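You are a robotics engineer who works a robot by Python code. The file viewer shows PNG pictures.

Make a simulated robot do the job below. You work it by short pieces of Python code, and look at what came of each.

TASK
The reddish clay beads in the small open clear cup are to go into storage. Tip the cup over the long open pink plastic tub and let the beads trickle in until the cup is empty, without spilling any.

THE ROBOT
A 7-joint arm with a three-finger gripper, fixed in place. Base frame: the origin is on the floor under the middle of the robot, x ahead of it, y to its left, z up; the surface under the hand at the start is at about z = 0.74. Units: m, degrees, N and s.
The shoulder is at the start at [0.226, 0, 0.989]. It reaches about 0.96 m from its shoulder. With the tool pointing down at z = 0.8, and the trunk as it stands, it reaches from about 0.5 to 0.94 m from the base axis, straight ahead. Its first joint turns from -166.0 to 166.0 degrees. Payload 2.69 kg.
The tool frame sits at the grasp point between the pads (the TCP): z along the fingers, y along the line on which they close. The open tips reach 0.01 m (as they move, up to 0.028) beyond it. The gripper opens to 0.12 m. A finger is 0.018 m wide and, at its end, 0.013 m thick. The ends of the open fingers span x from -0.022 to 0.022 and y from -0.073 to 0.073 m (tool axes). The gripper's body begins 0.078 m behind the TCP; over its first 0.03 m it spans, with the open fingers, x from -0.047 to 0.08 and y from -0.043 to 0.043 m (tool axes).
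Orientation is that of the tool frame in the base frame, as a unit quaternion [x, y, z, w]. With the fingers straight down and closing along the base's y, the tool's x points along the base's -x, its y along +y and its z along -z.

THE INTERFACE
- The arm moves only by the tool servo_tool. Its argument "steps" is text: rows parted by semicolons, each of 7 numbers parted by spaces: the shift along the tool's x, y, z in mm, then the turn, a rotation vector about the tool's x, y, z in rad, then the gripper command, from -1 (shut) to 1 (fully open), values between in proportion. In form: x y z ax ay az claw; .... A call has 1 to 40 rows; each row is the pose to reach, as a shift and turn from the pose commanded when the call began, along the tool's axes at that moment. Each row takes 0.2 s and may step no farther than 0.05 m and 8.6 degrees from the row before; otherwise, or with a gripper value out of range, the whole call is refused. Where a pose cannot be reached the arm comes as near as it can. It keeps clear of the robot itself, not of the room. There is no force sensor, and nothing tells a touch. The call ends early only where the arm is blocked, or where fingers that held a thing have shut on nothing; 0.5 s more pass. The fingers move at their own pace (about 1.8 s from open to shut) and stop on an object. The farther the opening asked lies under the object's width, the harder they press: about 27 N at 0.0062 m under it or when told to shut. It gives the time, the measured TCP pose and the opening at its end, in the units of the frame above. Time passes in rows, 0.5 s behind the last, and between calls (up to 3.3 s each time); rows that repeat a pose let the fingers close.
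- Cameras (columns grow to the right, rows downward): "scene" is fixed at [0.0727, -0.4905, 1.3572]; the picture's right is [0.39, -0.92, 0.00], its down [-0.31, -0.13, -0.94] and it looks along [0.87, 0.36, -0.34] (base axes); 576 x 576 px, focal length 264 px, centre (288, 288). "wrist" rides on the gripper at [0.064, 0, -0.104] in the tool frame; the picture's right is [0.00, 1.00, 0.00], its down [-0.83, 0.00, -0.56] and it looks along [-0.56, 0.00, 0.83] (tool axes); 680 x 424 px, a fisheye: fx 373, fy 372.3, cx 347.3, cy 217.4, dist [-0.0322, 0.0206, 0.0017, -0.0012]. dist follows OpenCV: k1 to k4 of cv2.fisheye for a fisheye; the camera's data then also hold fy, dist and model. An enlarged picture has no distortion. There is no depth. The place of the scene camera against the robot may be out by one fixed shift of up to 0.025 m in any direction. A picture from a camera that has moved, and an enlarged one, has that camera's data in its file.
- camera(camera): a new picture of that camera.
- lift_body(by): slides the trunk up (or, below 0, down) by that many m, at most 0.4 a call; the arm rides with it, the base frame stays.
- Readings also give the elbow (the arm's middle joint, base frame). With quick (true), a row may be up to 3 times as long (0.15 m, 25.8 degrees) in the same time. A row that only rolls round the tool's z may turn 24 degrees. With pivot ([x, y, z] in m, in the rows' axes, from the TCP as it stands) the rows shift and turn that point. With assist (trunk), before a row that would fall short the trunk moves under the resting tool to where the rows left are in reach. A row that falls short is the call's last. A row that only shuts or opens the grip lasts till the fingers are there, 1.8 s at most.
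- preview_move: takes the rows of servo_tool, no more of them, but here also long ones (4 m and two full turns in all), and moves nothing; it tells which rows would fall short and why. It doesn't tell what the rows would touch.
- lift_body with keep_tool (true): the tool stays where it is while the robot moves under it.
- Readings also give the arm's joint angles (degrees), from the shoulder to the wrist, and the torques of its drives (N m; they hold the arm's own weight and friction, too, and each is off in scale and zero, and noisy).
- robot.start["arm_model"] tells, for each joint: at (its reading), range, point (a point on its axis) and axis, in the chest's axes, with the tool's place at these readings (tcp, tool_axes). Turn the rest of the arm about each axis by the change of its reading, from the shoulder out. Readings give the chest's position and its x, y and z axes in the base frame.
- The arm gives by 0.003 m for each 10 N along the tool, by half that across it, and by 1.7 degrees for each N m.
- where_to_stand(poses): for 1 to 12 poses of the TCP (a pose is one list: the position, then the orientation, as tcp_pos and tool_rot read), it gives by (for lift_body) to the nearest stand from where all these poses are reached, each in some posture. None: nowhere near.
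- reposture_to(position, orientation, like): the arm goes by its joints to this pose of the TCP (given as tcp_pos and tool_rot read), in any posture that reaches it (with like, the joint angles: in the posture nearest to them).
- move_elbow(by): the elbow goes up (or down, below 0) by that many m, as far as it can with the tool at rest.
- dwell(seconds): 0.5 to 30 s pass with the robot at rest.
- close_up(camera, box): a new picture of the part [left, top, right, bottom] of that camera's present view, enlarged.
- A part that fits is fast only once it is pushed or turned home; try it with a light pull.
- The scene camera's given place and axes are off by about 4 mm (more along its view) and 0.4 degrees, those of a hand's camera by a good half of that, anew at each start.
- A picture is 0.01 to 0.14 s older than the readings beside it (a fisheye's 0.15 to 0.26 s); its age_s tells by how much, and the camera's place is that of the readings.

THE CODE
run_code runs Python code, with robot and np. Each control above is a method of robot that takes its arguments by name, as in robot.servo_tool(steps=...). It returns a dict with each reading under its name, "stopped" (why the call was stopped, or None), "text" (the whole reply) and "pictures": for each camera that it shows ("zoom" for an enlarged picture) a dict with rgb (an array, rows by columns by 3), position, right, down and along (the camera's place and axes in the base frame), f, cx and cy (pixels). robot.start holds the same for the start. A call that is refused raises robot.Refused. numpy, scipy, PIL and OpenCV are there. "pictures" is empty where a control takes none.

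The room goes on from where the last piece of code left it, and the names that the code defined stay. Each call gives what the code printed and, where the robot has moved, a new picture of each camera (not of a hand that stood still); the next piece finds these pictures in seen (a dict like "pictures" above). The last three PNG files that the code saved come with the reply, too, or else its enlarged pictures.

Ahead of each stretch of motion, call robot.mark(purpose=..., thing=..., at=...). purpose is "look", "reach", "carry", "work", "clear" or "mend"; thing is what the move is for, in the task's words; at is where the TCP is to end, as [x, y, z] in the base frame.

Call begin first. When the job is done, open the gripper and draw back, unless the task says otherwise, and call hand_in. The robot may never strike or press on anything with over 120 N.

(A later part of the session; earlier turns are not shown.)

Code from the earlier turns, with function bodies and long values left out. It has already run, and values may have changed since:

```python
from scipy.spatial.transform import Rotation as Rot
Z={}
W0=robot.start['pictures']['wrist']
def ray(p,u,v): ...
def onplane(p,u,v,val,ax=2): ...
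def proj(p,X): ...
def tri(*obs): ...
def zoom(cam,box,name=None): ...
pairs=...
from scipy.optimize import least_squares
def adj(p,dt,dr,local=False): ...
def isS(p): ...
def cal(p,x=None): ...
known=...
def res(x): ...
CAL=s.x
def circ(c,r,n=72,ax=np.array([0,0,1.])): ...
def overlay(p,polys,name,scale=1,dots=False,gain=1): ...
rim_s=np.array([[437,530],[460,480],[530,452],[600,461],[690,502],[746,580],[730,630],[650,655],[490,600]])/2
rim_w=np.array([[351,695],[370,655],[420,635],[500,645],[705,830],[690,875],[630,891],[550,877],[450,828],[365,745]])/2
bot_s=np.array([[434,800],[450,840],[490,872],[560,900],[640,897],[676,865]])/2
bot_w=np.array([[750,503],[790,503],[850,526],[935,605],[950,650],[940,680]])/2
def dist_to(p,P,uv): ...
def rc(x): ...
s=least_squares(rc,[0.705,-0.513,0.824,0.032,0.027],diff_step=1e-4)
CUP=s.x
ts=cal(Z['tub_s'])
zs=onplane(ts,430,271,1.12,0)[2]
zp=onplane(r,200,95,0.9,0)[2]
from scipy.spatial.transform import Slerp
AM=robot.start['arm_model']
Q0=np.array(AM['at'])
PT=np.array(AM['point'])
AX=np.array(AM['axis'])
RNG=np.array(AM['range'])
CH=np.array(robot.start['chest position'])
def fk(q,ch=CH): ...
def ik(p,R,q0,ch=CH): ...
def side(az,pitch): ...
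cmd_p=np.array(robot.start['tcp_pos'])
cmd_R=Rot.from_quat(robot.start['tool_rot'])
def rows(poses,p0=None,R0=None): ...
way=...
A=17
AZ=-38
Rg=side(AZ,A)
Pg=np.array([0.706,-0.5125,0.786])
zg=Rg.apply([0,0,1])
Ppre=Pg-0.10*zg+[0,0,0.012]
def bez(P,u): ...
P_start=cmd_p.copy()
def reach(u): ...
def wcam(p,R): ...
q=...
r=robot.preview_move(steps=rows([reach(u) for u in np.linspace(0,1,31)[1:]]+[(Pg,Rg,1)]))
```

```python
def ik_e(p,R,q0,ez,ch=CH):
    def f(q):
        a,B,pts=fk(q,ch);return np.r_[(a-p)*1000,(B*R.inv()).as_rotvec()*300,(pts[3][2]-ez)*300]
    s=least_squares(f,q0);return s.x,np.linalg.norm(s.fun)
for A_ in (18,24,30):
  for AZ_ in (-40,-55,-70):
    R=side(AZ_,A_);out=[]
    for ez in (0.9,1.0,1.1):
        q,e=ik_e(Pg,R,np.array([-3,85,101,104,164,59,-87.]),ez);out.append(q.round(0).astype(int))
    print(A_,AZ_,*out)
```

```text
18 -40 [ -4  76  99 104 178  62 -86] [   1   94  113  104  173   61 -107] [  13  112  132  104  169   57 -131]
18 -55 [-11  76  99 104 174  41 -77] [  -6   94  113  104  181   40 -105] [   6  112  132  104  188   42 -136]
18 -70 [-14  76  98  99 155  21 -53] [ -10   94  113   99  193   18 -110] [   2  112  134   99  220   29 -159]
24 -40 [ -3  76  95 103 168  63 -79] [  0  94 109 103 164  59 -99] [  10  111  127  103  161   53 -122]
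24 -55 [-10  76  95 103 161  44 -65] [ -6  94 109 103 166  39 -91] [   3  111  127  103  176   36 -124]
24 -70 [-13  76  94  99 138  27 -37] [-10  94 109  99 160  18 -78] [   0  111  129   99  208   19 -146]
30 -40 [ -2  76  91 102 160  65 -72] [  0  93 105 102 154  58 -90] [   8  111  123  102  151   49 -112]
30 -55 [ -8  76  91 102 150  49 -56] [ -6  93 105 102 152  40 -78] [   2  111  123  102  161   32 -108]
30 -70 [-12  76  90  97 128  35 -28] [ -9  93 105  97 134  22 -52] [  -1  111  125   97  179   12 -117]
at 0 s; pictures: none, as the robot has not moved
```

```python
A=28;AZ=-48
Rg=side(AZ,A);zg=Rg.apply([0,0,1]);hd=np.array([np.cos(np.radians(AZ)),np.sin(np.radians(AZ)),0])
Pg=np.array([0.706,-0.5125,0.786])-0.003*hd
Ppre=Pg-0.10*zg
def reach(u):
    R=side(AZ,90+(A-90)*(1-(1-u)**2.2))*Rot.from_rotvec([0,0,np.radians(180+AZ)*(1-u)])
    p=bez([P_start,[0.68,-0.20,1.16],Ppre-0.06*zg+[0,0,0.08],Ppre],u)
    return p,R,1
q=Q0.copy()
for u in np.linspace(0,1,11):
    p,R,g=reach(u);q,e=ik(p,R,q);pts=fk(q)[2]
    print(round(u,1),p,q.round(0),round(e,1),'elb',pts[3].round(2),'wr',pts[5].round(2),round(np.linalg.norm(pts[5]-pts[1]),2),proj(wcam(p,R),[[0.93,-0.06,1.185],[0.93,-0.3,1.185]]).round(0).ravel())
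def pourR(t,psi=30,yaw=15): return Rot.from_rotvec([0,0,np.radians(yaw)])*Rot.from_rotvec([np.radians(t),0,0])*side(-psi,A)
w=[reach(u) for u in np.linspace(0,1,21)[1:]]+[(Pg,Rg,1),(Pg+[0,0,0.08],Rg,1),(np.array([0.76,-0.33,1.15]),side(-30,A),1),(np.array([0.83,-0.2,1.26]),side(-20,A),1),(np.array([0.98,-0.13,1.26]),side(-15,A),1)]
print(robot.preview_move(steps=rows(w))['text'])
for p,R,g in w[20:]+[(np.array([0.98,-0.12,1.24]),pourR(t),1) for t in (30,60,90,125)]:
    q,e=ik(p,R,q);pts=fk(q)[2];print(p,q.round(0),round(e,1),'elb',pts[3].round(2),'wr',pts[5].round(2))
```

```text
0.0 [0.5133 0.0142 1.1021] [-70. 115.  45. 114.  45. 115. 115.] 0.0 elb [0.36 0.29 1.16] wr [0.51 0.01 1.34] 0.45 [282. 559. 103. 519.]
0.1 [ 0.5565 -0.0496  1.1116] [-67. 118.  46. 112.  48. 101. 102.] 0.0 elb [0.37 0.27 1.18] wr [ 0.52 -0.01  1.34] 0.46 [252. 497.  72. 413.]
0.2 [ 0.5876 -0.112   1.1067] [-65. 119.  49. 115.  52.  85.  86.] 0.0 elb [0.38 0.26 1.19] wr [ 0.52 -0.04  1.32] 0.45 [233. 472.  62. 339.]
0.3 [ 0.6085 -0.1719  1.0899] [-62. 122.  54. 119.  58.  69.  67.] 0.0 elb [0.39 0.25 1.2 ] wr [ 0.52 -0.07  1.29] 0.42 [203. 474.  54. 296.]
0.4 [ 0.6214 -0.2285  1.0635] [-58. 124.  60. 124.  68.  55.  45.] 0.0 elb [0.4  0.23 1.21] wr [ 0.52 -0.11  1.24] 0.4 [147. 486.  33. 274.]
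0.5 [ 0.6283 -0.2808  1.0298] [-50. 124.  68. 128.  86.  47.  15.] 0.0 elb [0.44 0.2  1.2 ] wr [ 0.51 -0.15  1.19] 0.38 [ 65. 490. -10. 257.]
0.6 [ 0.6313 -0.3278  0.9911] [-39. 118.  76. 131. 109.  49. -14.] 0.0 elb [0.49 0.17 1.17] wr [ 0.5  -0.19  1.13] 0.36 [-37. 474. -73. 225.]
0.7 [ 0.6324 -0.3687  0.9497] [-29. 108.  83. 131. 127.  56. -35.] 0.0 elb [0.54 0.14 1.11] wr [ 0.5  -0.22  1.08] 0.36 [-150.  428. -146.  165.]
0.8 [ 0.6336 -0.4024  0.908 ] [-22.  98.  88. 129. 140.  62. -50.] 0.0 elb [0.57 0.1  1.04] wr [ 0.5  -0.25  1.02] 0.37 [-264.  349. -216.   68.]
0.9 [ 0.6371 -0.428   0.8683] [-18.  88.  91. 127. 150.  65. -61.] 0.0 elb [0.58 0.08 0.98] wr [ 0.5  -0.27  0.98] 0.39 [-358.  230. -258.  -72.]
1.0 [ 0.6449 -0.4447  0.8329] [-16.  79.  92. 123. 156.  65. -70.] 0.0 elb [0.58 0.06 0.92] wr [ 0.51 -0.29  0.94] 0.41 [-389.   80. -230. -239.]
every row is in reach
[ 0.704  -0.5103  0.786 ] [ -7.  77.  93. 104. 159.  55. -68.] 0.0 elb [0.58 0.01 0.9 ] wr [ 0.56 -0.36  0.9 ]
[ 0.704  -0.5103  0.866 ] [ -6.  84.  87. 106. 149.  59. -65.] 0.0 elb [0.59 0.   0.95] wr [ 0.56 -0.36  0.98]
[ 0.76 -0.33  1.15] [-20. 103.  58. 104. 120.  81. -54.] 0.0 elb [0.56 0.09 1.09] wr [ 0.58 -0.23  1.26]
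[ 0.83 -0.2   1.26] [-27. 110.  50.  86. 114.  84. -40.] 0.0 elb [0.53 0.12 1.13] wr [ 0.63 -0.13  1.37]
[ 0.98 -0.13  1.26] [-18. 111.  54.  53. 117.  73. -20.] 0.0 elb [0.55 0.08 1.14] wr [ 0.78 -0.08  1.37]
[ 0.98 -0.12  1.24] [ -6. 118.  66.  34. 121.  83.   4.] 0.0 elb [ 0.54 -0.    1.17] wr [ 0.8  -0.13  1.39]
[ 0.98 -0.12  1.24] [ 13. 121.  81.  11. 132.  85.  29.] 14.4 elb [ 0.51 -0.1   1.18] wr [ 0.8  -0.2   1.37]
[ 0.98 -0.12  1.24] [ 18. 119.  97.  11. 139.  88.  45.] 25.4 elb [ 0.52 -0.13  1.16] wr [ 0.81 -0.26  1.33]
[ 0.98 -0.12  1.24] [ 21. 114. 113.  11. 147.  87.  64.] 16.7 elb [ 0.53 -0.15  1.12] wr [ 0.83 -0.3   1.25]
at 0 s; pictures: scene, wrist
```

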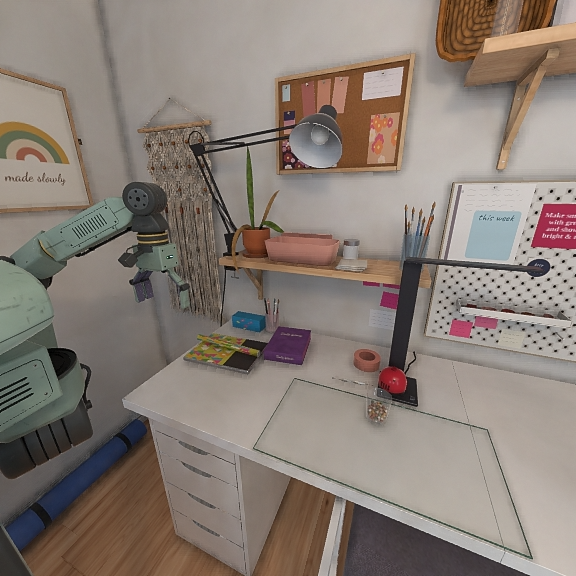

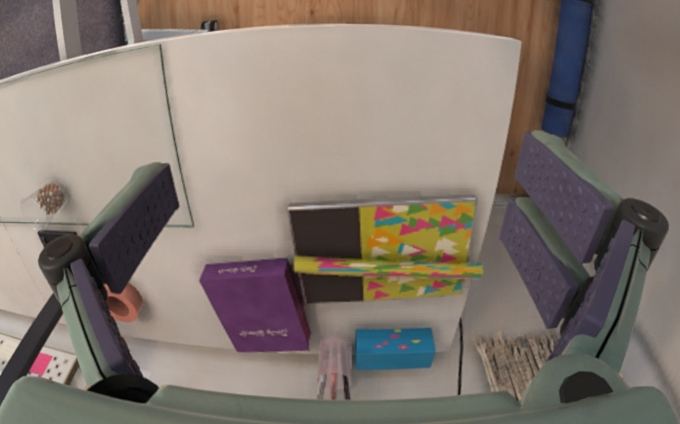

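```python
up=cal(Z['upper'])
post=onplane(up,143,462,0.925,0);print('post',post,'shelf corner',onplane(up,118,479,1.109))
for az in (-70,-80,-90,-100,-110,-120):
    d=np.array([np.cos(np.radians(az)),np.sin(np.radians(az)),0]);n=np.cross(d,[0,0,1])
    def on(u,v):
        o,r=ray(up,u,v);return o+r*((post-o)@n)/(r@n)
    b,e,h=on(148,420),on(66,215),on(300,171)
    c=on(350,203);dep=(c-up['position'])@up['along']
    print(az,'links',round(np.linalg.norm(e-b),3),round(np.linalg.norm(h-e),3),'shade',c.round(3),'dia',round(128/up['f']*dep,3),'bottom',on(365,258).round(3),'top',on(380,115).round(3))
zoom('scene',[265,85,375,195],'shade');zoom('scene',[180,125,290,235],'lamparm');zoom('scene',[205,195,301,291],'clamp')
```

```text
post [0.925  0.099  1.1319] shelf corner [0.8896 0.1246 1.109 ]
-70 links 0.31 0.342 shade [ 1.036 -0.205  1.506] dia 0.181 bottom [ 1.044 -0.228  1.435] top [ 1.048 -0.24   1.612]
-80 links 0.314 0.353 shade [ 0.982 -0.222  1.497] dia 0.171 bottom [ 0.986 -0.245  1.429] top [ 0.988 -0.257  1.595]
-90 links 0.321 0.377 shade [ 0.925 -0.24   1.488] dia 0.16 bottom [ 0.925 -0.262  1.424] top [ 0.925 -0.274  1.578]
-100 links 0.333 0.42 shade [ 0.862 -0.259  1.477] dia 0.148 bottom [ 0.858 -0.281  1.418] top [ 0.856 -0.292  1.56 ]
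-110 links 0.355 0.495 shade [ 0.786 -0.283  1.465] dia 0.134 bottom [ 0.778 -0.304  1.411] top [ 0.775 -0.314  1.538]
-120 links 0.409 0.636 shade [ 0.687 -0.314  1.449] dia 0.116 bottom [ 0.676 -0.333  1.402] top [ 0.67  -0.343  1.51 ]
at 0 s; pictures: 021_zoom.png, 022_zoom.png, 023_zoom.png
```

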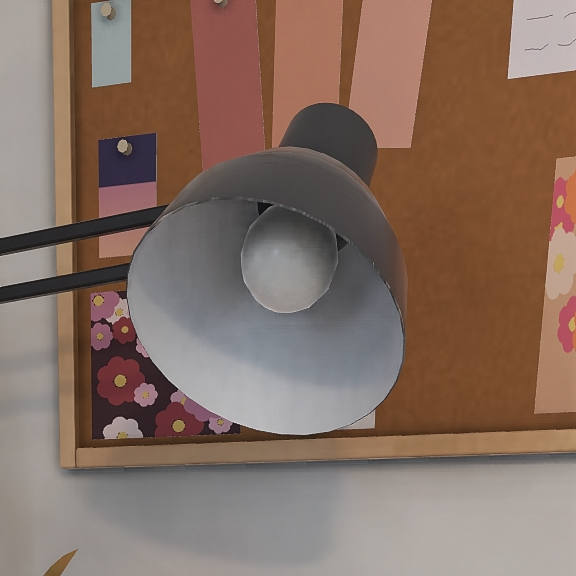

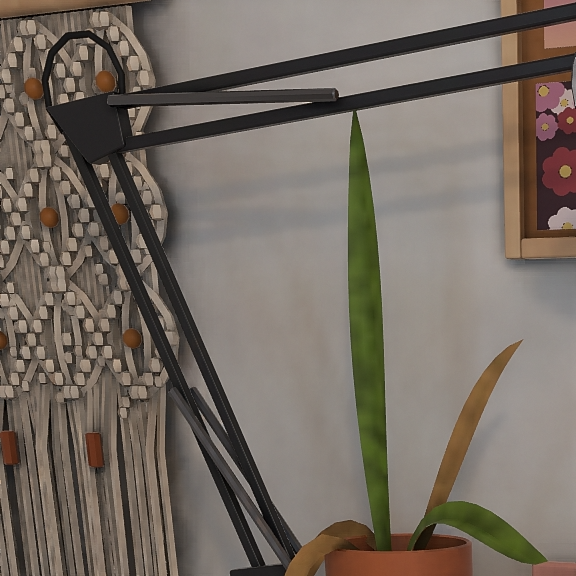

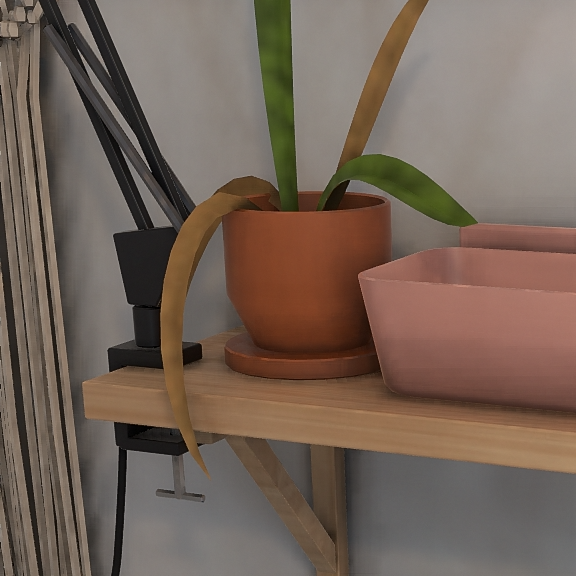

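```python
def timed(fn,u0=0,u1=1,dp=0.04,da=7.5,ramp=3,ramp2=None):
    ramp2=ramp if ramp2 is None else ramp2
    us=np.linspace(u0,u1,401);ps=[fn(u) for u in us]
    c=[max(np.linalg.norm(b[0]-a[0])/dp,np.degrees((a[1].inv()*b[1]).magnitude())/da,1e-9) for a,b in zip(ps[:-1],ps[1:])]
    s=np.r_[0,np.cumsum(c)];n=1
    while True:
        i=np.arange(n)+0.5;v=np.minimum(1,np.minimum(i/ramp,(n-i)/ramp2))
        if v.sum()>=s[-1]:break
        n+=1
    return [fn(u) for u in np.interp(np.cumsum(v)/v.sum()*s[-1],s,us)]
def go(poses,**kw):
    global cmd_p,cmd_R,last
    last=robot.servo_tool(steps=rows(poses),**kw)
    print(last['text'])
    if last['stopped'] is None: cmd_p,cmd_R=np.array(poses[-1][0]),poses[-1][1]
    else: cmd_p,cmd_R=np.array(last['tcp_pos']),Rot.from_quat(last['tool_rot'])
    print('err',np.array(last['tcp_pos'])-poses[-1][0],np.degrees((Rot.from_quat(last['tool_rot'])*poses[-1][1].inv()).as_rotvec()))
    return last
U1=0.82
ps=timed(reach,0,U1);print(len(ps))
pv=robot.preview_move(steps=rows(ps))['text'];print(pv)
if pv.startswith('every'):
    robot.mark(purpose='reach',thing='small clear cup of clay beads',at=[float(a) for a in Pg])
    go(ps)
```

```text
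20
every row is in reach
time_s: 4.5
tcp_pos: [0.6342, -0.4083, 0.8999]
tool_rot: [0.699, -0.508, 0.492, 0.108]
width: 0.12
joint angles: [-21.0, 89.3, 85.0, 129.0, 142.5, 66.6, -46.4]
joint torques: [-0.67, 13.52, -11.35, 1.21, 1.14, -0.33, -0.01]
elbow: [0.5734, 0.0954, 0.9848]
joints allow a turn about the tool's z of: [250.0, -170.0]
trunk travel left (down, up): [-0.566, 0.047]
chest position: [0.1268, 0.0006, 0.9877]
chest axes: [[1.0, 0.0, 0.0], [0.0, 1.0, 0.0001], [0.0, -0.0001, 1.0]]
err [ 0.0001 -0.0001  0.    ] [-0.0059  0.1499 -0.3232]
at 4 s; pictures: scene, wrist
```

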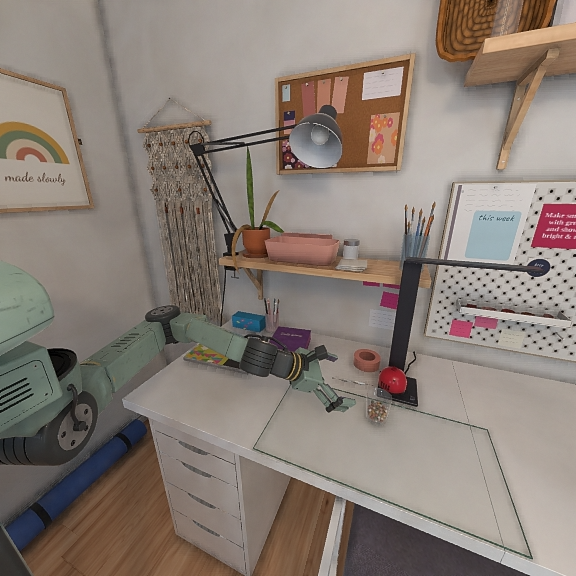

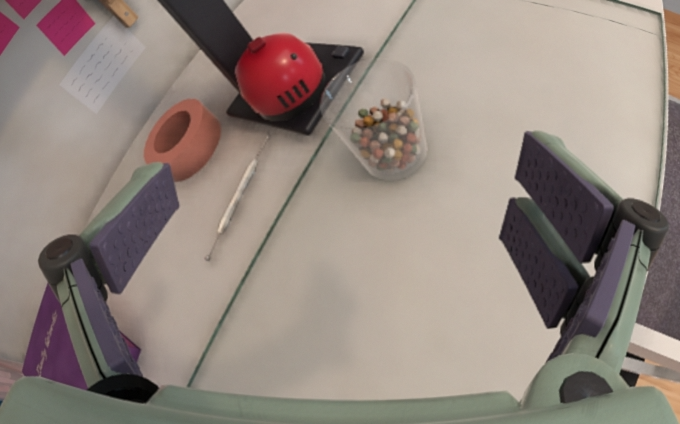

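```python
W1=robot.camera(camera='wrist')['pictures']['wrist']
zoom('wrist',[300,40,450,190],'cup_w1')
zoom('scene',[270,330,366,426],'sH1')
P1,R1=np.array(last['tcp_pos']),Rot.from_quat(last['tool_rot'])
overlay(Z['cup_w1'],[circ(CUP[:3],CUP[3]),circ([CUP[0],CUP[1],0.745],CUP[4])],'a.png',1.5,dots=True,gain=1.6)
overlay(Z['sH1'],[P1+R1.apply([[0.022,0.06,0.01],[-0.022,0.06,0.01],[0.009,-0.06,0.01],[-0.009,-0.06,0.01],[0.064,0,-0.104]])],'b.png',1.5,dots=True)
zoom('wrist',[20,0,260,240],'w1L');overlay(Z['w1L'],[],'c.png',1.5)
```

```text
at 4 s; pictures: a.png, b.png, c.png
```

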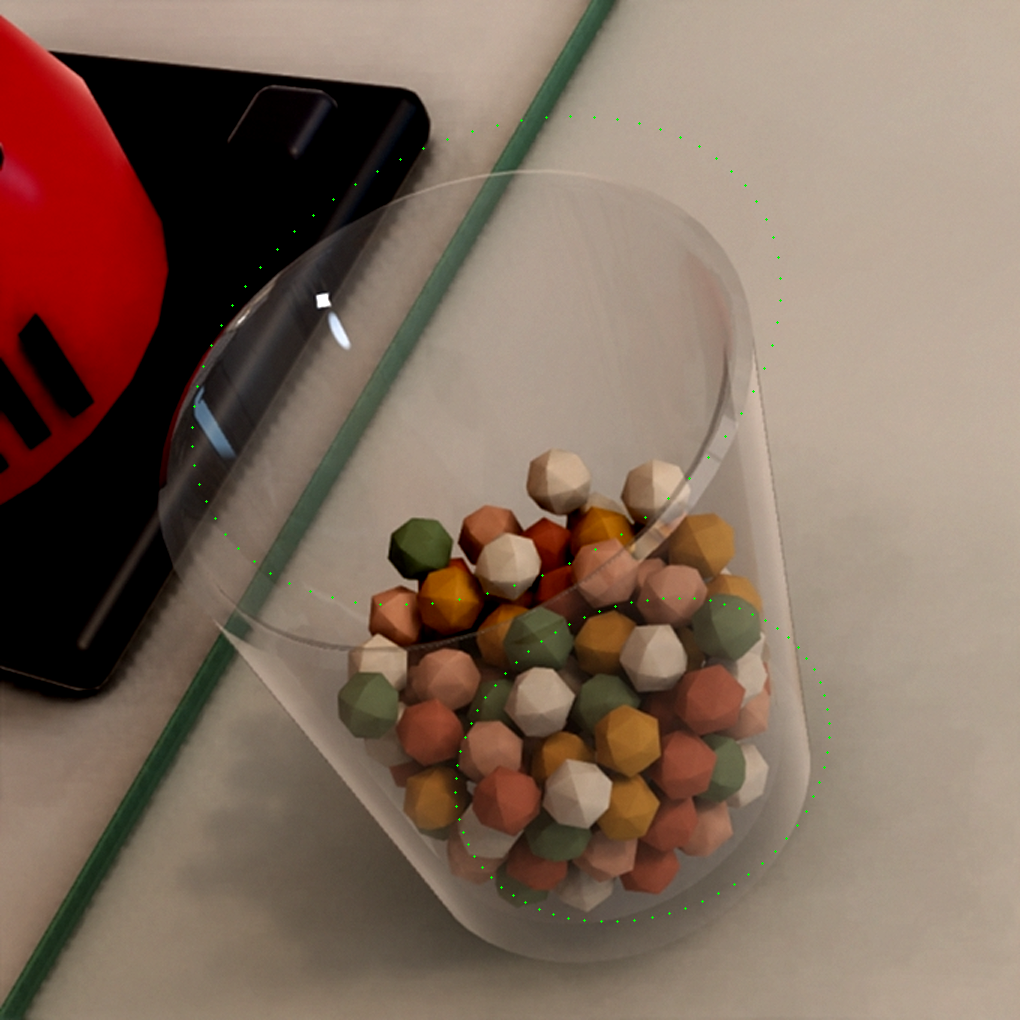

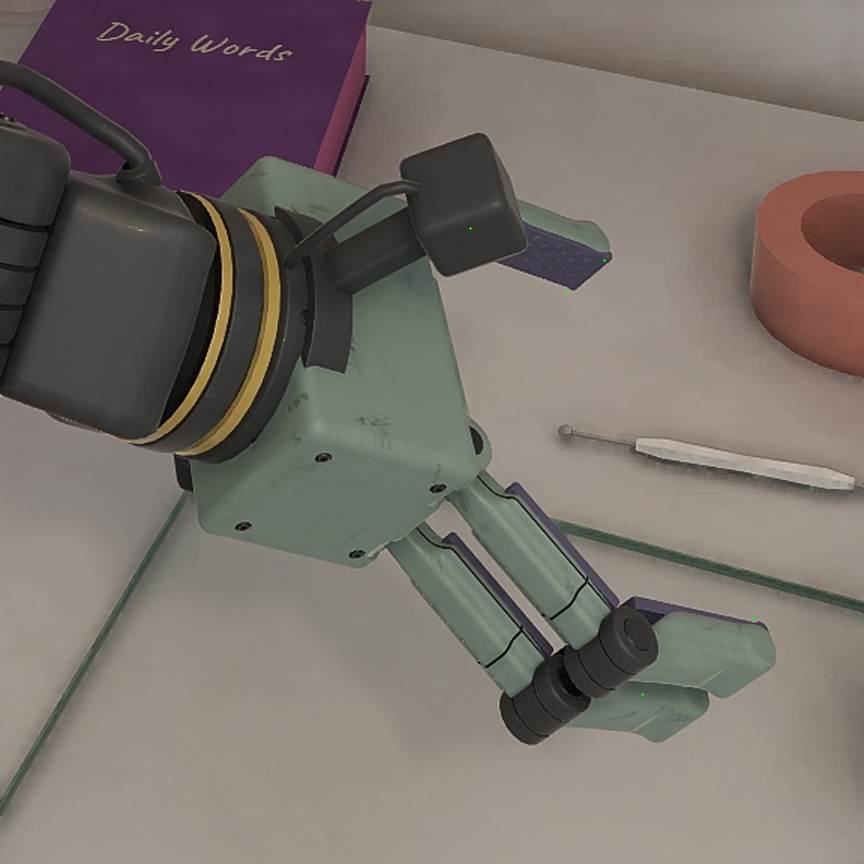

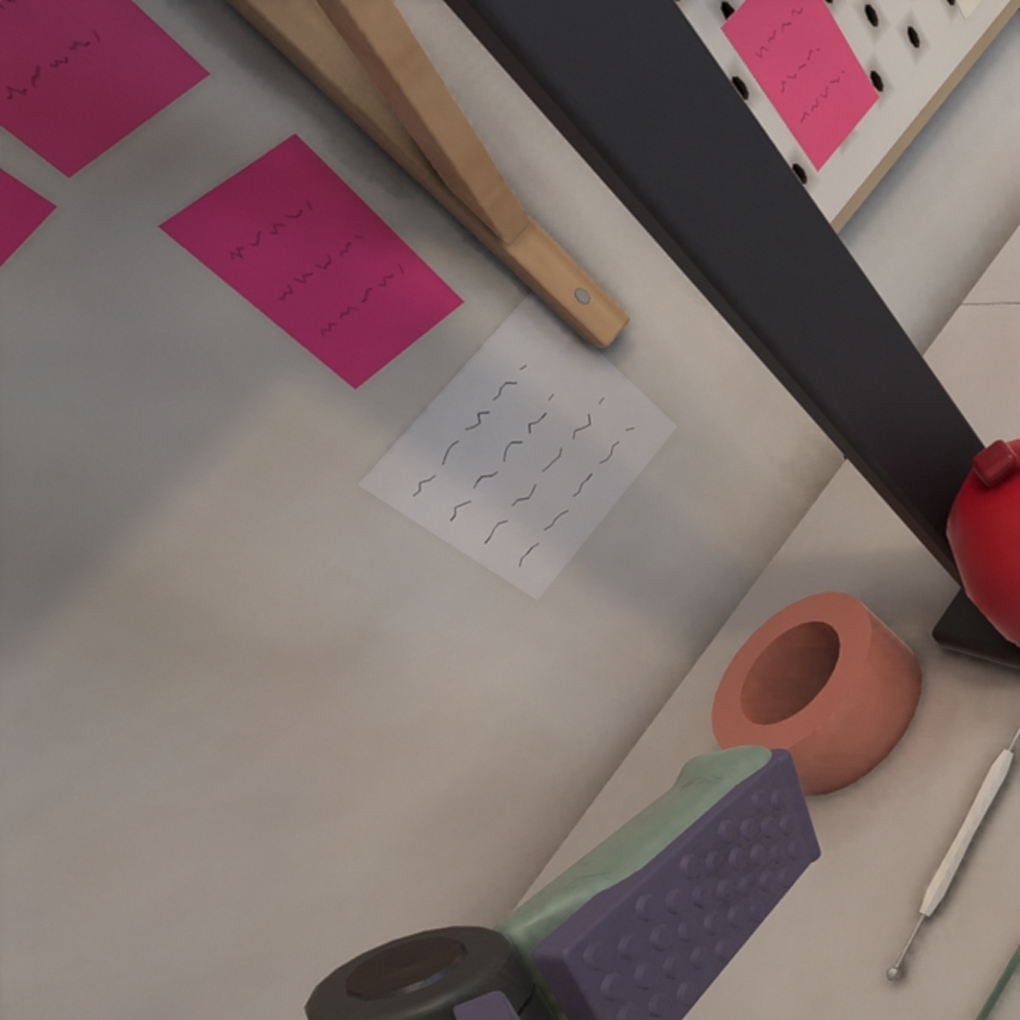

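```python
k=1/1.5
rim_w1=np.array([[160,495],[175,410],[225,325],[310,250],[390,203],[480,174],[550,170],[650,188],[720,240],[748,305],[752,370],[738,430],[690,510],[645,558],[470,638],[380,651],[290,638],[200,592],[170,545]])*k
bot_w1=np.array([[460,922],[500,947],[560,962],[620,959],[700,927],[770,865],[805,800],[809,760]])*k
pairs['tool_l']=((Z['w1L'],894*k,974*k),(Z['cup_s'],17,168))
pairs['note_bl']=((Z['w1L'],357*k,389*k),(Z['right'],120,207))
pairs['note_tl']=((Z['w1L'],159*k,226*k),(Z['right'],128,172))
pairs['paper_bl']=((Z['w1L'],538*k,600*k),(Z['right'],93,254))
pairs['peg_note_bl']=((Z['w1L'],818*k,171*k),(Z['right'],286,276))
pairs['peg_note_br']=((Z['w1L'],879*k,96*k),(Z['right'],335,284))
for u,v,l in [(610,257,[0.009,-0.06,0.01]),(574,290,[-0.009,-0.06,0.01]),(761,623,[0.022,0.06,0.01])]:
    known.append((Z['sH1'],u*k,v*k,P1+R1.apply(l)))
def cdist(p,c,r,uv):
    P=np.array([onplane(p,u,v,c[2]) for u,v in uv]);return np.linalg.norm(P[:,:2]-c[:2],axis=1)-r
def res2(x):
    r=list(x[0:3]/0.015)+list(x[3:6]/0.005)+list(x[6:9]/0.002)+list(x[9:12]/0.004)+list(x[12:15]/0.001)
    for k_,v in pairs.items():
        ob=[(cal(p,x),u,w) for p,u,w in v]
        X,_=tri(*ob)
        for p,u,w in ob: r+=list((proj(p,X)[0]-[u,w])/max(1.0,p['f']*0.0015))
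        if k_=='table_corner': r.append((X[2]-x[15])/0.003)
        if k_.startswith('mat'): r.append((X[2]-x[15]-0.004)/0.001)
        if k_=='tool_l': r.append((X[2]-x[15]-0.004)/0.002)
    r.append((x[15]-0.74)/0.004)
    for p,u,w,X in known: r+=list((proj(cal(p,x),X+x[12:15])[0]-[u,w])/(3 if isS(p) else 8))
    top=x[16:19];bot=np.array([x[16],x[17],x[15]+0.004])
    for nm,a,b,sg in (('cup_s',rim_s,bot_s,0.002),('cup_w',rim_w,bot_w,0.002),('cup_w1',rim_w1,bot_w1,0.0015)):
        r+=list(cdist(cal(Z[nm],x),top,x[19],a)/sg)+list(cdist(cal(Z[nm],x),bot,x[20],b)/sg)
    return np.array(r)
s=least_squares(res2,np.r_[CAL[:16],CUP],x_scale=0.001);CAL=s.x;CUP=CAL[16:];print(CAL,s.cost)
for k_,v in pairs.items(): print(k_,tri(*[(cal(p),u,w) for p,u,w in v]))
ZM=CAL[15]+0.004
overlay(Z['cup_w1'],[circ(CUP[:3],CUP[3]),circ([CUP[0],CUP[1],ZM],CUP[4])],'a.png',1.5,dots=True,gain=1.6)
```

```text
[-0.001  -0.0134 -0.0107  0.0063 -0.0029 -0.0025  0.0005  0.0008  0.0024
  0.0015  0.0003 -0.0033 -0.0013  0.0007 -0.0003  0.7406  0.7059 -0.5081
  0.8218  0.0331  0.0272] 17.479899126725048
mat_far (array([ 0.7775, -0.2312,  0.7433]), [0.00016683193545513164, 0.00016683193545495776])
mat_near (array([ 0.4892, -0.2307,  0.7439]), [0.0004079613665753387, 0.00040796136657529543])
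book_tr_far (array([ 1.0547, -0.2012,  0.7839]), [2.88374102733963e-05, 2.883741027329218e-05])
book_tl_far (array([ 1.033 , -0.0539,  0.7841]), [5.8326541775509055e-05, 5.8326541775675467e-05])
book_tr_near (array([ 0.8619, -0.2281,  0.781 ]), [3.13532121801671e-05, 3.1353212180314134e-05])
blue_top_far_r (array([1.0781, 0.0343, 0.7997]), [0.0007114391303130976, 0.0007114391303128564])
blue_top_far_l (array([1.0759, 0.1842, 0.8004]), [0.00035387109049020025, 0.00035387109049036034])
blue_top_near_l (array([1.0164, 0.1822, 0.8025]), [0.0014450654638663218, 0.001445065463866301])
table_corner (array([0.4823, 0.2318, 0.7463]), [0.0013258602755320226, 0.001325860275531987])
tool_l (array([ 0.8247, -0.3535,  0.7469]), [0.0003596737165353712, 0.0003596737165352266])
note_bl (array([ 1.1497, -0.4659,  0.9033]), [0.00034736541413896924, 0.00034736541413921547])
note_tl (array([ 1.1487, -0.4718,  0.9692]), [0.00036703062167192744, 0.0003670306216720056])
paper_bl (array([ 1.1577, -0.4301,  0.8003]), [0.0005033186401565254, 0.0005033186401564353])
peg_note_bl (array([ 1.1295, -0.727 ,  0.8343]), [8.139593540368867e-05, 8.139593540369938e-05])
peg_note_br (array([ 1.1303, -0.7936,  0.8345]), [0.0001704016182670404, 0.00017040161826680213])
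at 4 s; pictures: a.png
```

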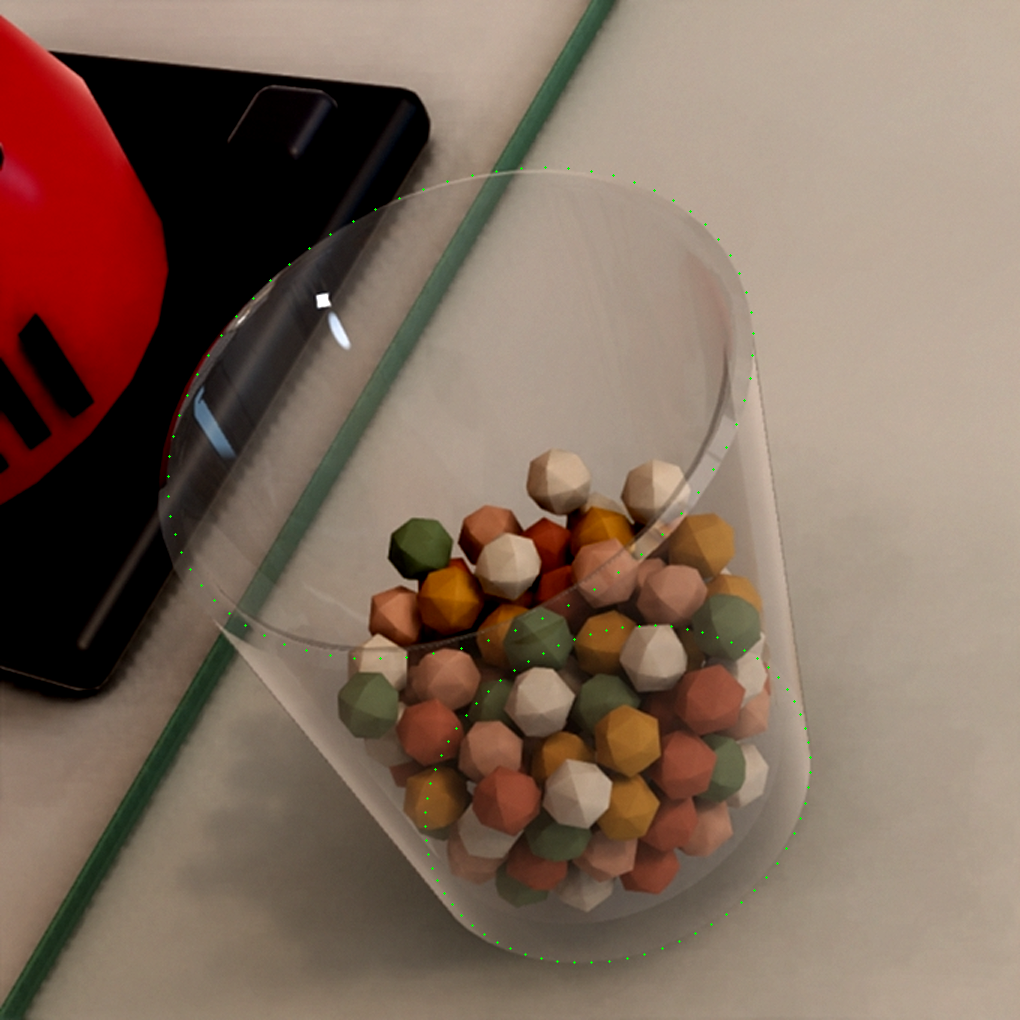

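```python
ts=cal(Z['tub_s']);zs=onplane(ts,430,271,1.15,0)[2];print('shelf z',zs,'front',onplane(ts,0,297,zs),onplane(ts,575,356,zs))
print('tub base',onplane(ts,100,292,zs),onplane(ts,370,317,zs),onplane(ts,410,292,zs))
for h in (0.074,0.078): print(h,[onplane(ts,u,v,zs+h) for u,v in [(80,199),(385,219),(430,193),(135,174)]])
A=25;AZ=-55
Rg=side(AZ,A);zg=Rg.apply([0,0,1]);hd=np.array([np.cos(np.radians(AZ)),np.sin(np.radians(AZ)),0])
Pg=np.array([CUP[0],CUP[1],0.785])-0.003*hd
Pa,Ra=cmd_p.copy(),cmd_R
sl=Slerp([0,1],Rot.concatenate([Ra,Rg]))
def appr(u):
    p=bez([Pa,Pa+[0.003,-0.02,-0.04],Pg-0.07*zg-[0,0,0.008],Pg],u)
    return p,sl(1-(1-min(1,u/0.65))**2),1
ps=timed(appr,dp=0.025,da=6,ramp=2,ramp2=4);print(len(ps))
for p,R,g in ps: print(p,(R.inv().apply(np.array([CUP[0],CUP[1],0.8])-p)))
print(robot.preview_move(steps=rows(ps))['text'])
for sgn in (1,-1):
    y0=-0.17+0.07*sgn
    w=ps+[(Pg+[0,0,0.08],Rg,1),(np.array([0.76,-0.33,1.15]),side(-30,A),1),(np.array([0.85,-0.2,1.25]),side(-20,A),1),(np.array([1.01,y0,1.245]),side(-15,A),1)]
    w+=[(np.array([1.015,y0,1.235]),Rot.from_rotvec([sgn*np.radians(t),0,0])*side(-15+(-sgn*22+15)*min(1,t/90),A),1) for t in (30,60,90,110,130)]
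    print(sgn,robot.preview_move(steps=rows(w))['text'])
    q=np.array(last['joint angles'])
    for i,(p,R,g) in enumerate(w):
        q,e=ik(p,R,q);pts=fk(q)[2]
        if i>=len(ps)-1:print(p,q.round(0),round(e,1),'elb',pts[3].round(2),'wr',pts[5].round(2))
```

```text
shelf z 1.0988043138279546 front [0.9317 0.0154 1.0988] [ 0.9323 -0.4309  1.0988]
tub base [ 0.9764 -0.0521  1.0988] [ 0.9806 -0.2763  1.0988] [ 1.0689 -0.2863  1.0988]
0.074 [array([ 0.9804, -0.0344,  1.1728]), array([ 0.9843, -0.2832,  1.1728]), array([ 1.1094, -0.2893,  1.1728]), array([ 1.1162, -0.0207,  1.1728])]
0.078 [array([ 0.9595, -0.0452,  1.1768]), array([ 0.9632, -0.2883,  1.1768]), array([ 1.0855, -0.2942,  1.1768]), array([ 1.0921, -0.0318,  1.1768])]
11
[ 0.6343 -0.4095  0.8972] [-0.0194  0.0204  0.1533]
[ 0.6356 -0.4138  0.8886] [-0.0188  0.0127  0.1454]
[ 0.6391 -0.4211  0.8744] [-0.0151  0.0039  0.1316]
[ 0.646  -0.4315  0.8559] [-0.0075 -0.0022  0.1118]
[ 0.6555 -0.4435  0.8375] [ 0.0011 -0.0038  0.09  ]
[ 0.6664 -0.4568  0.8208] [ 0.0085 -0.0029  0.0674]
[ 0.6785 -0.4715  0.8063] [ 0.0137 -0.0015  0.0441]
[ 0.6896 -0.4856  0.7956] [ 0.0157 -0.0005  0.0233]
[ 0.6977 -0.4965  0.7892] [ 0.0158 -0.0001  0.0083]
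[ 0.7026 -0.5033  0.786 ] [ 0.0152 -0.     -0.0006]
[ 0.7042 -0.5056  0.785 ] [ 0.0149  0.     -0.0036]
every row is in reach
1 every row is in reach
[ 0.7042 -0.5056  0.785 ] [-11.  70.  90. 104. 158.  47. -56.] 0.0 elb [0.56 0.03 0.86] wr [ 0.58 -0.33  0.88]
[ 0.7042 -0.5056  0.865 ] [-10.  77.  84. 107. 149.  52. -54.] 0.0 elb [0.58 0.03 0.91] wr [ 0.58 -0.33  0.96]
[ 0.76 -0.33  1.15] [-20. 101.  58. 106. 124.  81. -54.] 0.0 elb [0.57 0.09 1.07] wr [ 0.58 -0.22  1.25]
[ 0.85 -0.2   1.25] [-26. 107.  50.  87. 119.  81. -39.] 0.0 elb [0.54 0.13 1.11] wr [ 0.65 -0.13  1.35]
[ 1.01  -0.1    1.245] [-19. 107.  52.  51. 119.  67. -16.] 0.0 elb [0.55 0.08 1.12] wr [ 0.8  -0.04  1.34]
[ 1.015 -0.1    1.235] [-13. 113.  62.  43. 123.  73.   5.] 0.0 elb [0.55 0.04 1.15] wr [ 0.81 -0.09  1.35]
[ 1.015 -0.1    1.235] [ -7. 117.  74.  38. 129.  76.  25.] 0.0 elb [0.54 0.   1.16] wr [ 0.81 -0.15  1.35]
[ 1.015 -0.1    1.235] [ -3. 118.  86.  38. 137.  78.  41.] 0.0 elb [ 0.54 -0.02  1.16] wr [ 0.82 -0.2   1.31]
[ 1.015 -0.1    1.235] [ -4. 118.  94.  44. 143.  78.  48.] 0.0 elb [ 0.55 -0.01  1.16] wr [ 0.82 -0.22  1.28]
[ 1.015 -0.1    1.235] [ -6. 119. 101.  52. 149.  78.  54.] 0.0 elb [0.55 0.   1.16] wr [ 0.82 -0.23  1.23]
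-1 every row is in reach
[ 0.7042 -0.5056  0.785 ] [-11.  70.  90. 104. 158.  47. -56.] 0.0 elb [0.56 0.03 0.86] wr [ 0.58 -0.33  0.88]
[ 0.7042 -0.5056  0.865 ] [-10.  77.  84. 107. 149.  52. -54.] 0.0 elb [0.58 0.03 0.91] wr [ 0.58 -0.33  0.96]
[ 0.76 -0.33  1.15] [-20. 101.  58. 106. 124.  81. -54.] 0.0 elb [0.57 0.09 1.07] wr [ 0.58 -0.22  1.25]
[ 0.85 -0.2   1.25] [-26. 107.  50.  87. 119.  81. -39.] 0.0 elb [0.54 0.13 1.11] wr [ 0.65 -0.13  1.35]
[ 1.01  -0.24   1.245] [ -1. 112.  59.  39. 125.  65. -22.] 0.0 elb [ 0.55 -0.02  1.14] wr [ 0.8  -0.18  1.34]
[ 1.015 -0.24   1.235] [ -4. 106.  54.  48. 133.  63. -58.] 0.0 elb [ 0.57 -0.    1.11] wr [ 0.8  -0.18  1.32]
[ 1.015 -0.24   1.235] [ -3. 103.  47.  48. 136.  64. -86.] 0.0 elb [ 0.57 -0.01  1.09] wr [ 0.8  -0.17  1.32]
[ 1.015 -0.24   1.235] [  -3.  100.   38.   47.  133.   64. -107.] 0.0 elb [ 0.58 -0.01  1.08] wr [ 0.82 -0.14  1.31]
[ 1.015 -0.24   1.235] [  -5.   92.   32.   56.  134.   57. -121.] 0.0 elb [0.59 0.01 1.03] wr [ 0.82 -0.12  1.28]
[ 1.015 -0.24   1.235] [  -3.   83.   26.   64.  139.   48. -134.] 0.0 elb [0.59 0.01 0.98] wr [ 0.82 -0.11  1.23]
at 4 s; pictures: scene, wrist
```

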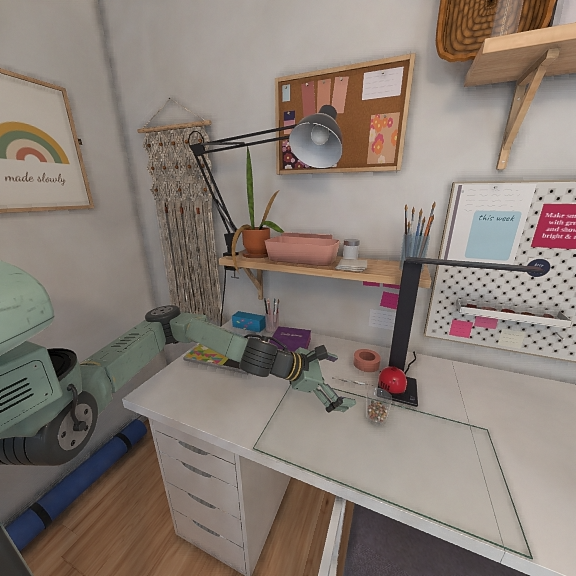

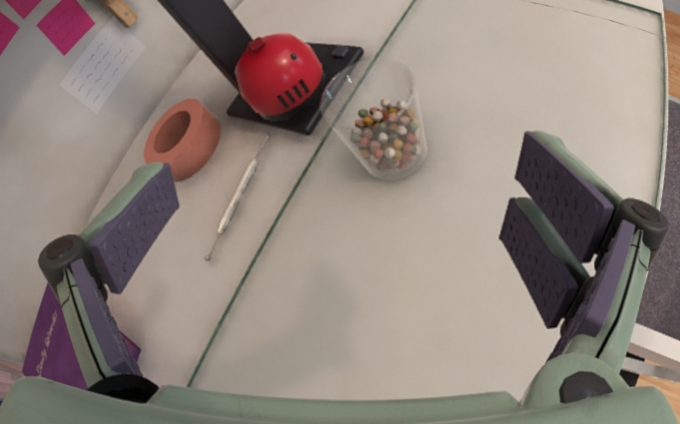

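```python
A=27;AZ=-55
Rg=side(AZ,A);zg=Rg.apply([0,0,1]);hd=np.array([np.cos(np.radians(AZ)),np.sin(np.radians(AZ)),0])
Pg=np.array([CUP[0],CUP[1],0.7855])-0.002*hd
sl=Slerp([0,1],Rot.concatenate([Ra,Rg]))
G=lambda w:2*w/0.12-1
def appr(u):
    p=bez([Pa,Pa+[0.003,-0.02,-0.04],Pg-0.07*zg-[0,0,0.008],Pg],u)
    return p,sl(1-(1-min(1,u/0.65))**2),G(0.12-0.028*u)
GH=G(0.056)
ps=timed(appr,dp=0.025,da=6,ramp=2,ramp2=4)+[(Pg,Rg,G(0.078)),(Pg,Rg,G(0.067)),(Pg,Rg,GH)]
pv=robot.preview_move(steps=rows(ps))['text'];print(pv)
if pv.startswith('every'):
    robot.mark(purpose='reach',thing='small clear cup of clay beads',at=[float(a) for a in Pg])
    go(ps)
    zoom('scene',[325,350,421,446],'grip_s');zoom('wrist',[180,0,520,340],'grip_w')
```

```text
every row is in reach
time_s: 8.7
tcp_pos: [0.7041, -0.5059, 0.7863]
tool_rot: [0.756, -0.394, 0.464, 0.242]
width: 0.0629
joint angles: [-10.4, 71.4, 89.7, 104.0, 155.2, 48.1, -54.9]
joint torques: [0.11, 15.08, -11.26, 4.13, 0.61, -0.54, 0.02]
elbow: [0.5682, 0.0272, 0.874]
joints allow a turn about the tool's z of: [270.0, -170.0]
trunk travel left (down, up): [-0.566, 0.047]
chest position: [0.1263, 0.0002, 0.9888]
chest axes: [[1.0, 0.0, 0.0001], [0.0, 1.0, 0.0], [-0.0001, 0.0, 1.0]]
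err [-0.0007  0.0005  0.0008] [-0.0808 -0.0375 -0.0634]
at 9 s; pictures: scene, wrist, 037_zoom.png, 038_zoom.png
```

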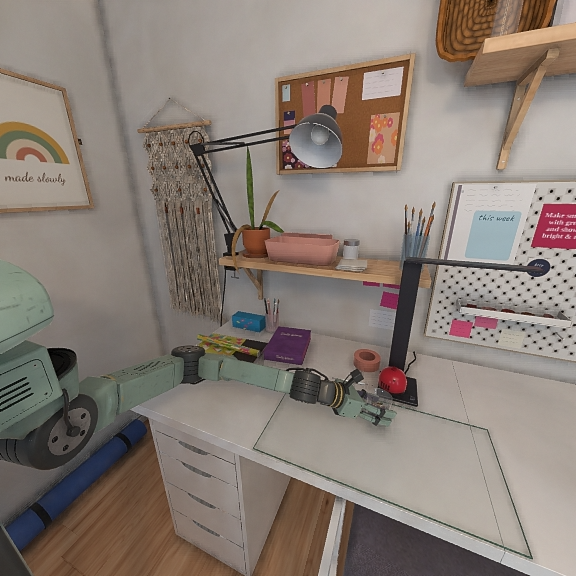

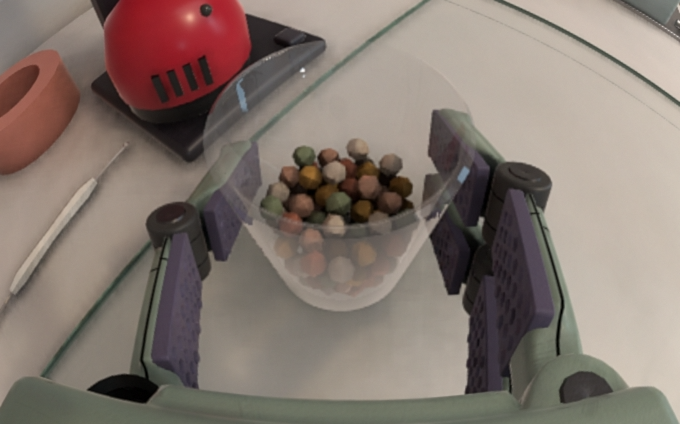

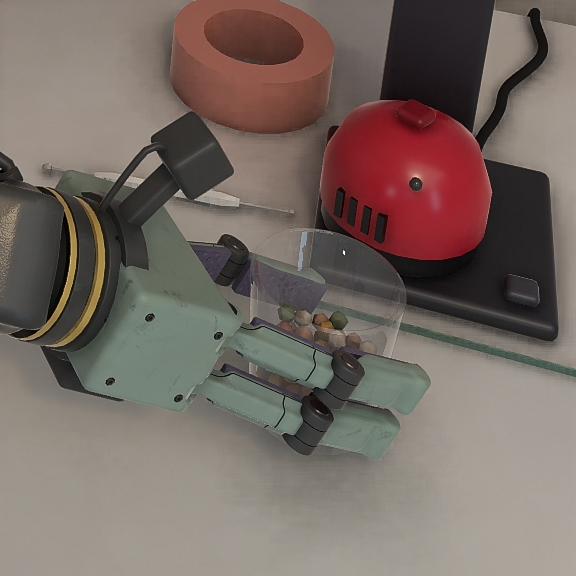

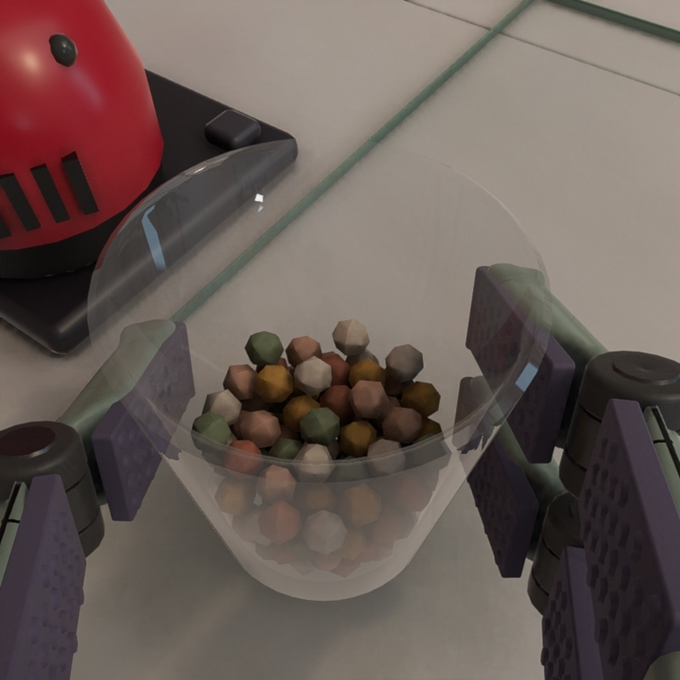

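```python
Pgm,Rgm=np.array(last['tcp_pos']),Rot.from_quat(last['tool_rot'])
Pv=np.array([0.885,-0.262,1.245]);AZV=-10
def carry(u):
    p=bez([Pg,Pg+[0,0,0.20],[0.73,-0.34,1.25],Pv],u)
    s=3*u*u-2*u**3
    return p,side(AZ+(AZV-AZ)*s,A),GH
ps=timed(carry,dp=0.034,da=6,ramp=6,ramp2=5);print(len(ps))
pv=robot.preview_move(steps=rows(ps))['text'];print(pv)
if pv.startswith('every'):
    robot.mark(purpose='carry',thing='small clear cup of clay beads, to the pink plastic tub',at=[float(a) for a in Pv])
    go(ps)
    zoom('scene',[230,170,370,310],'v_s');zoom('wrist',[180,0,520,340],'v_w');zoom('wrist',[0,0,300,300],'v_wl')
```

```text
24
every row is in reach
time_s: 14.0
tcp_pos: [0.8845, -0.263, 1.2452]
tool_rot: [0.849, -0.072, 0.521, 0.046]
width: 0.0638
joint angles: [-12.4, 112.6, 59.9, 72.4, 125.9, 83.9, -47.1]
joint torques: [-0.03, 20.04, -9.12, 0.38, 1.05, -1.13, 0.03]
elbow: [0.549, 0.0413, 1.1417]
joints allow a turn about the tool's z of: [220.0, -140.0]
trunk travel left (down, up): [-0.566, 0.047]
chest position: [0.1263, 0.0002, 0.9885]
chest axes: [[1.0, 0.0, 0.0], [0.0, 1.0, 0.0], [0.0, 0.0, 1.0]]
err [-0.0005 -0.001   0.0002] [-0.1891 -0.0553  0.1968]
at 14 s; pictures: scene, wrist, 042_zoom.png, 043_zoom.png, 044_zoom.png
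```

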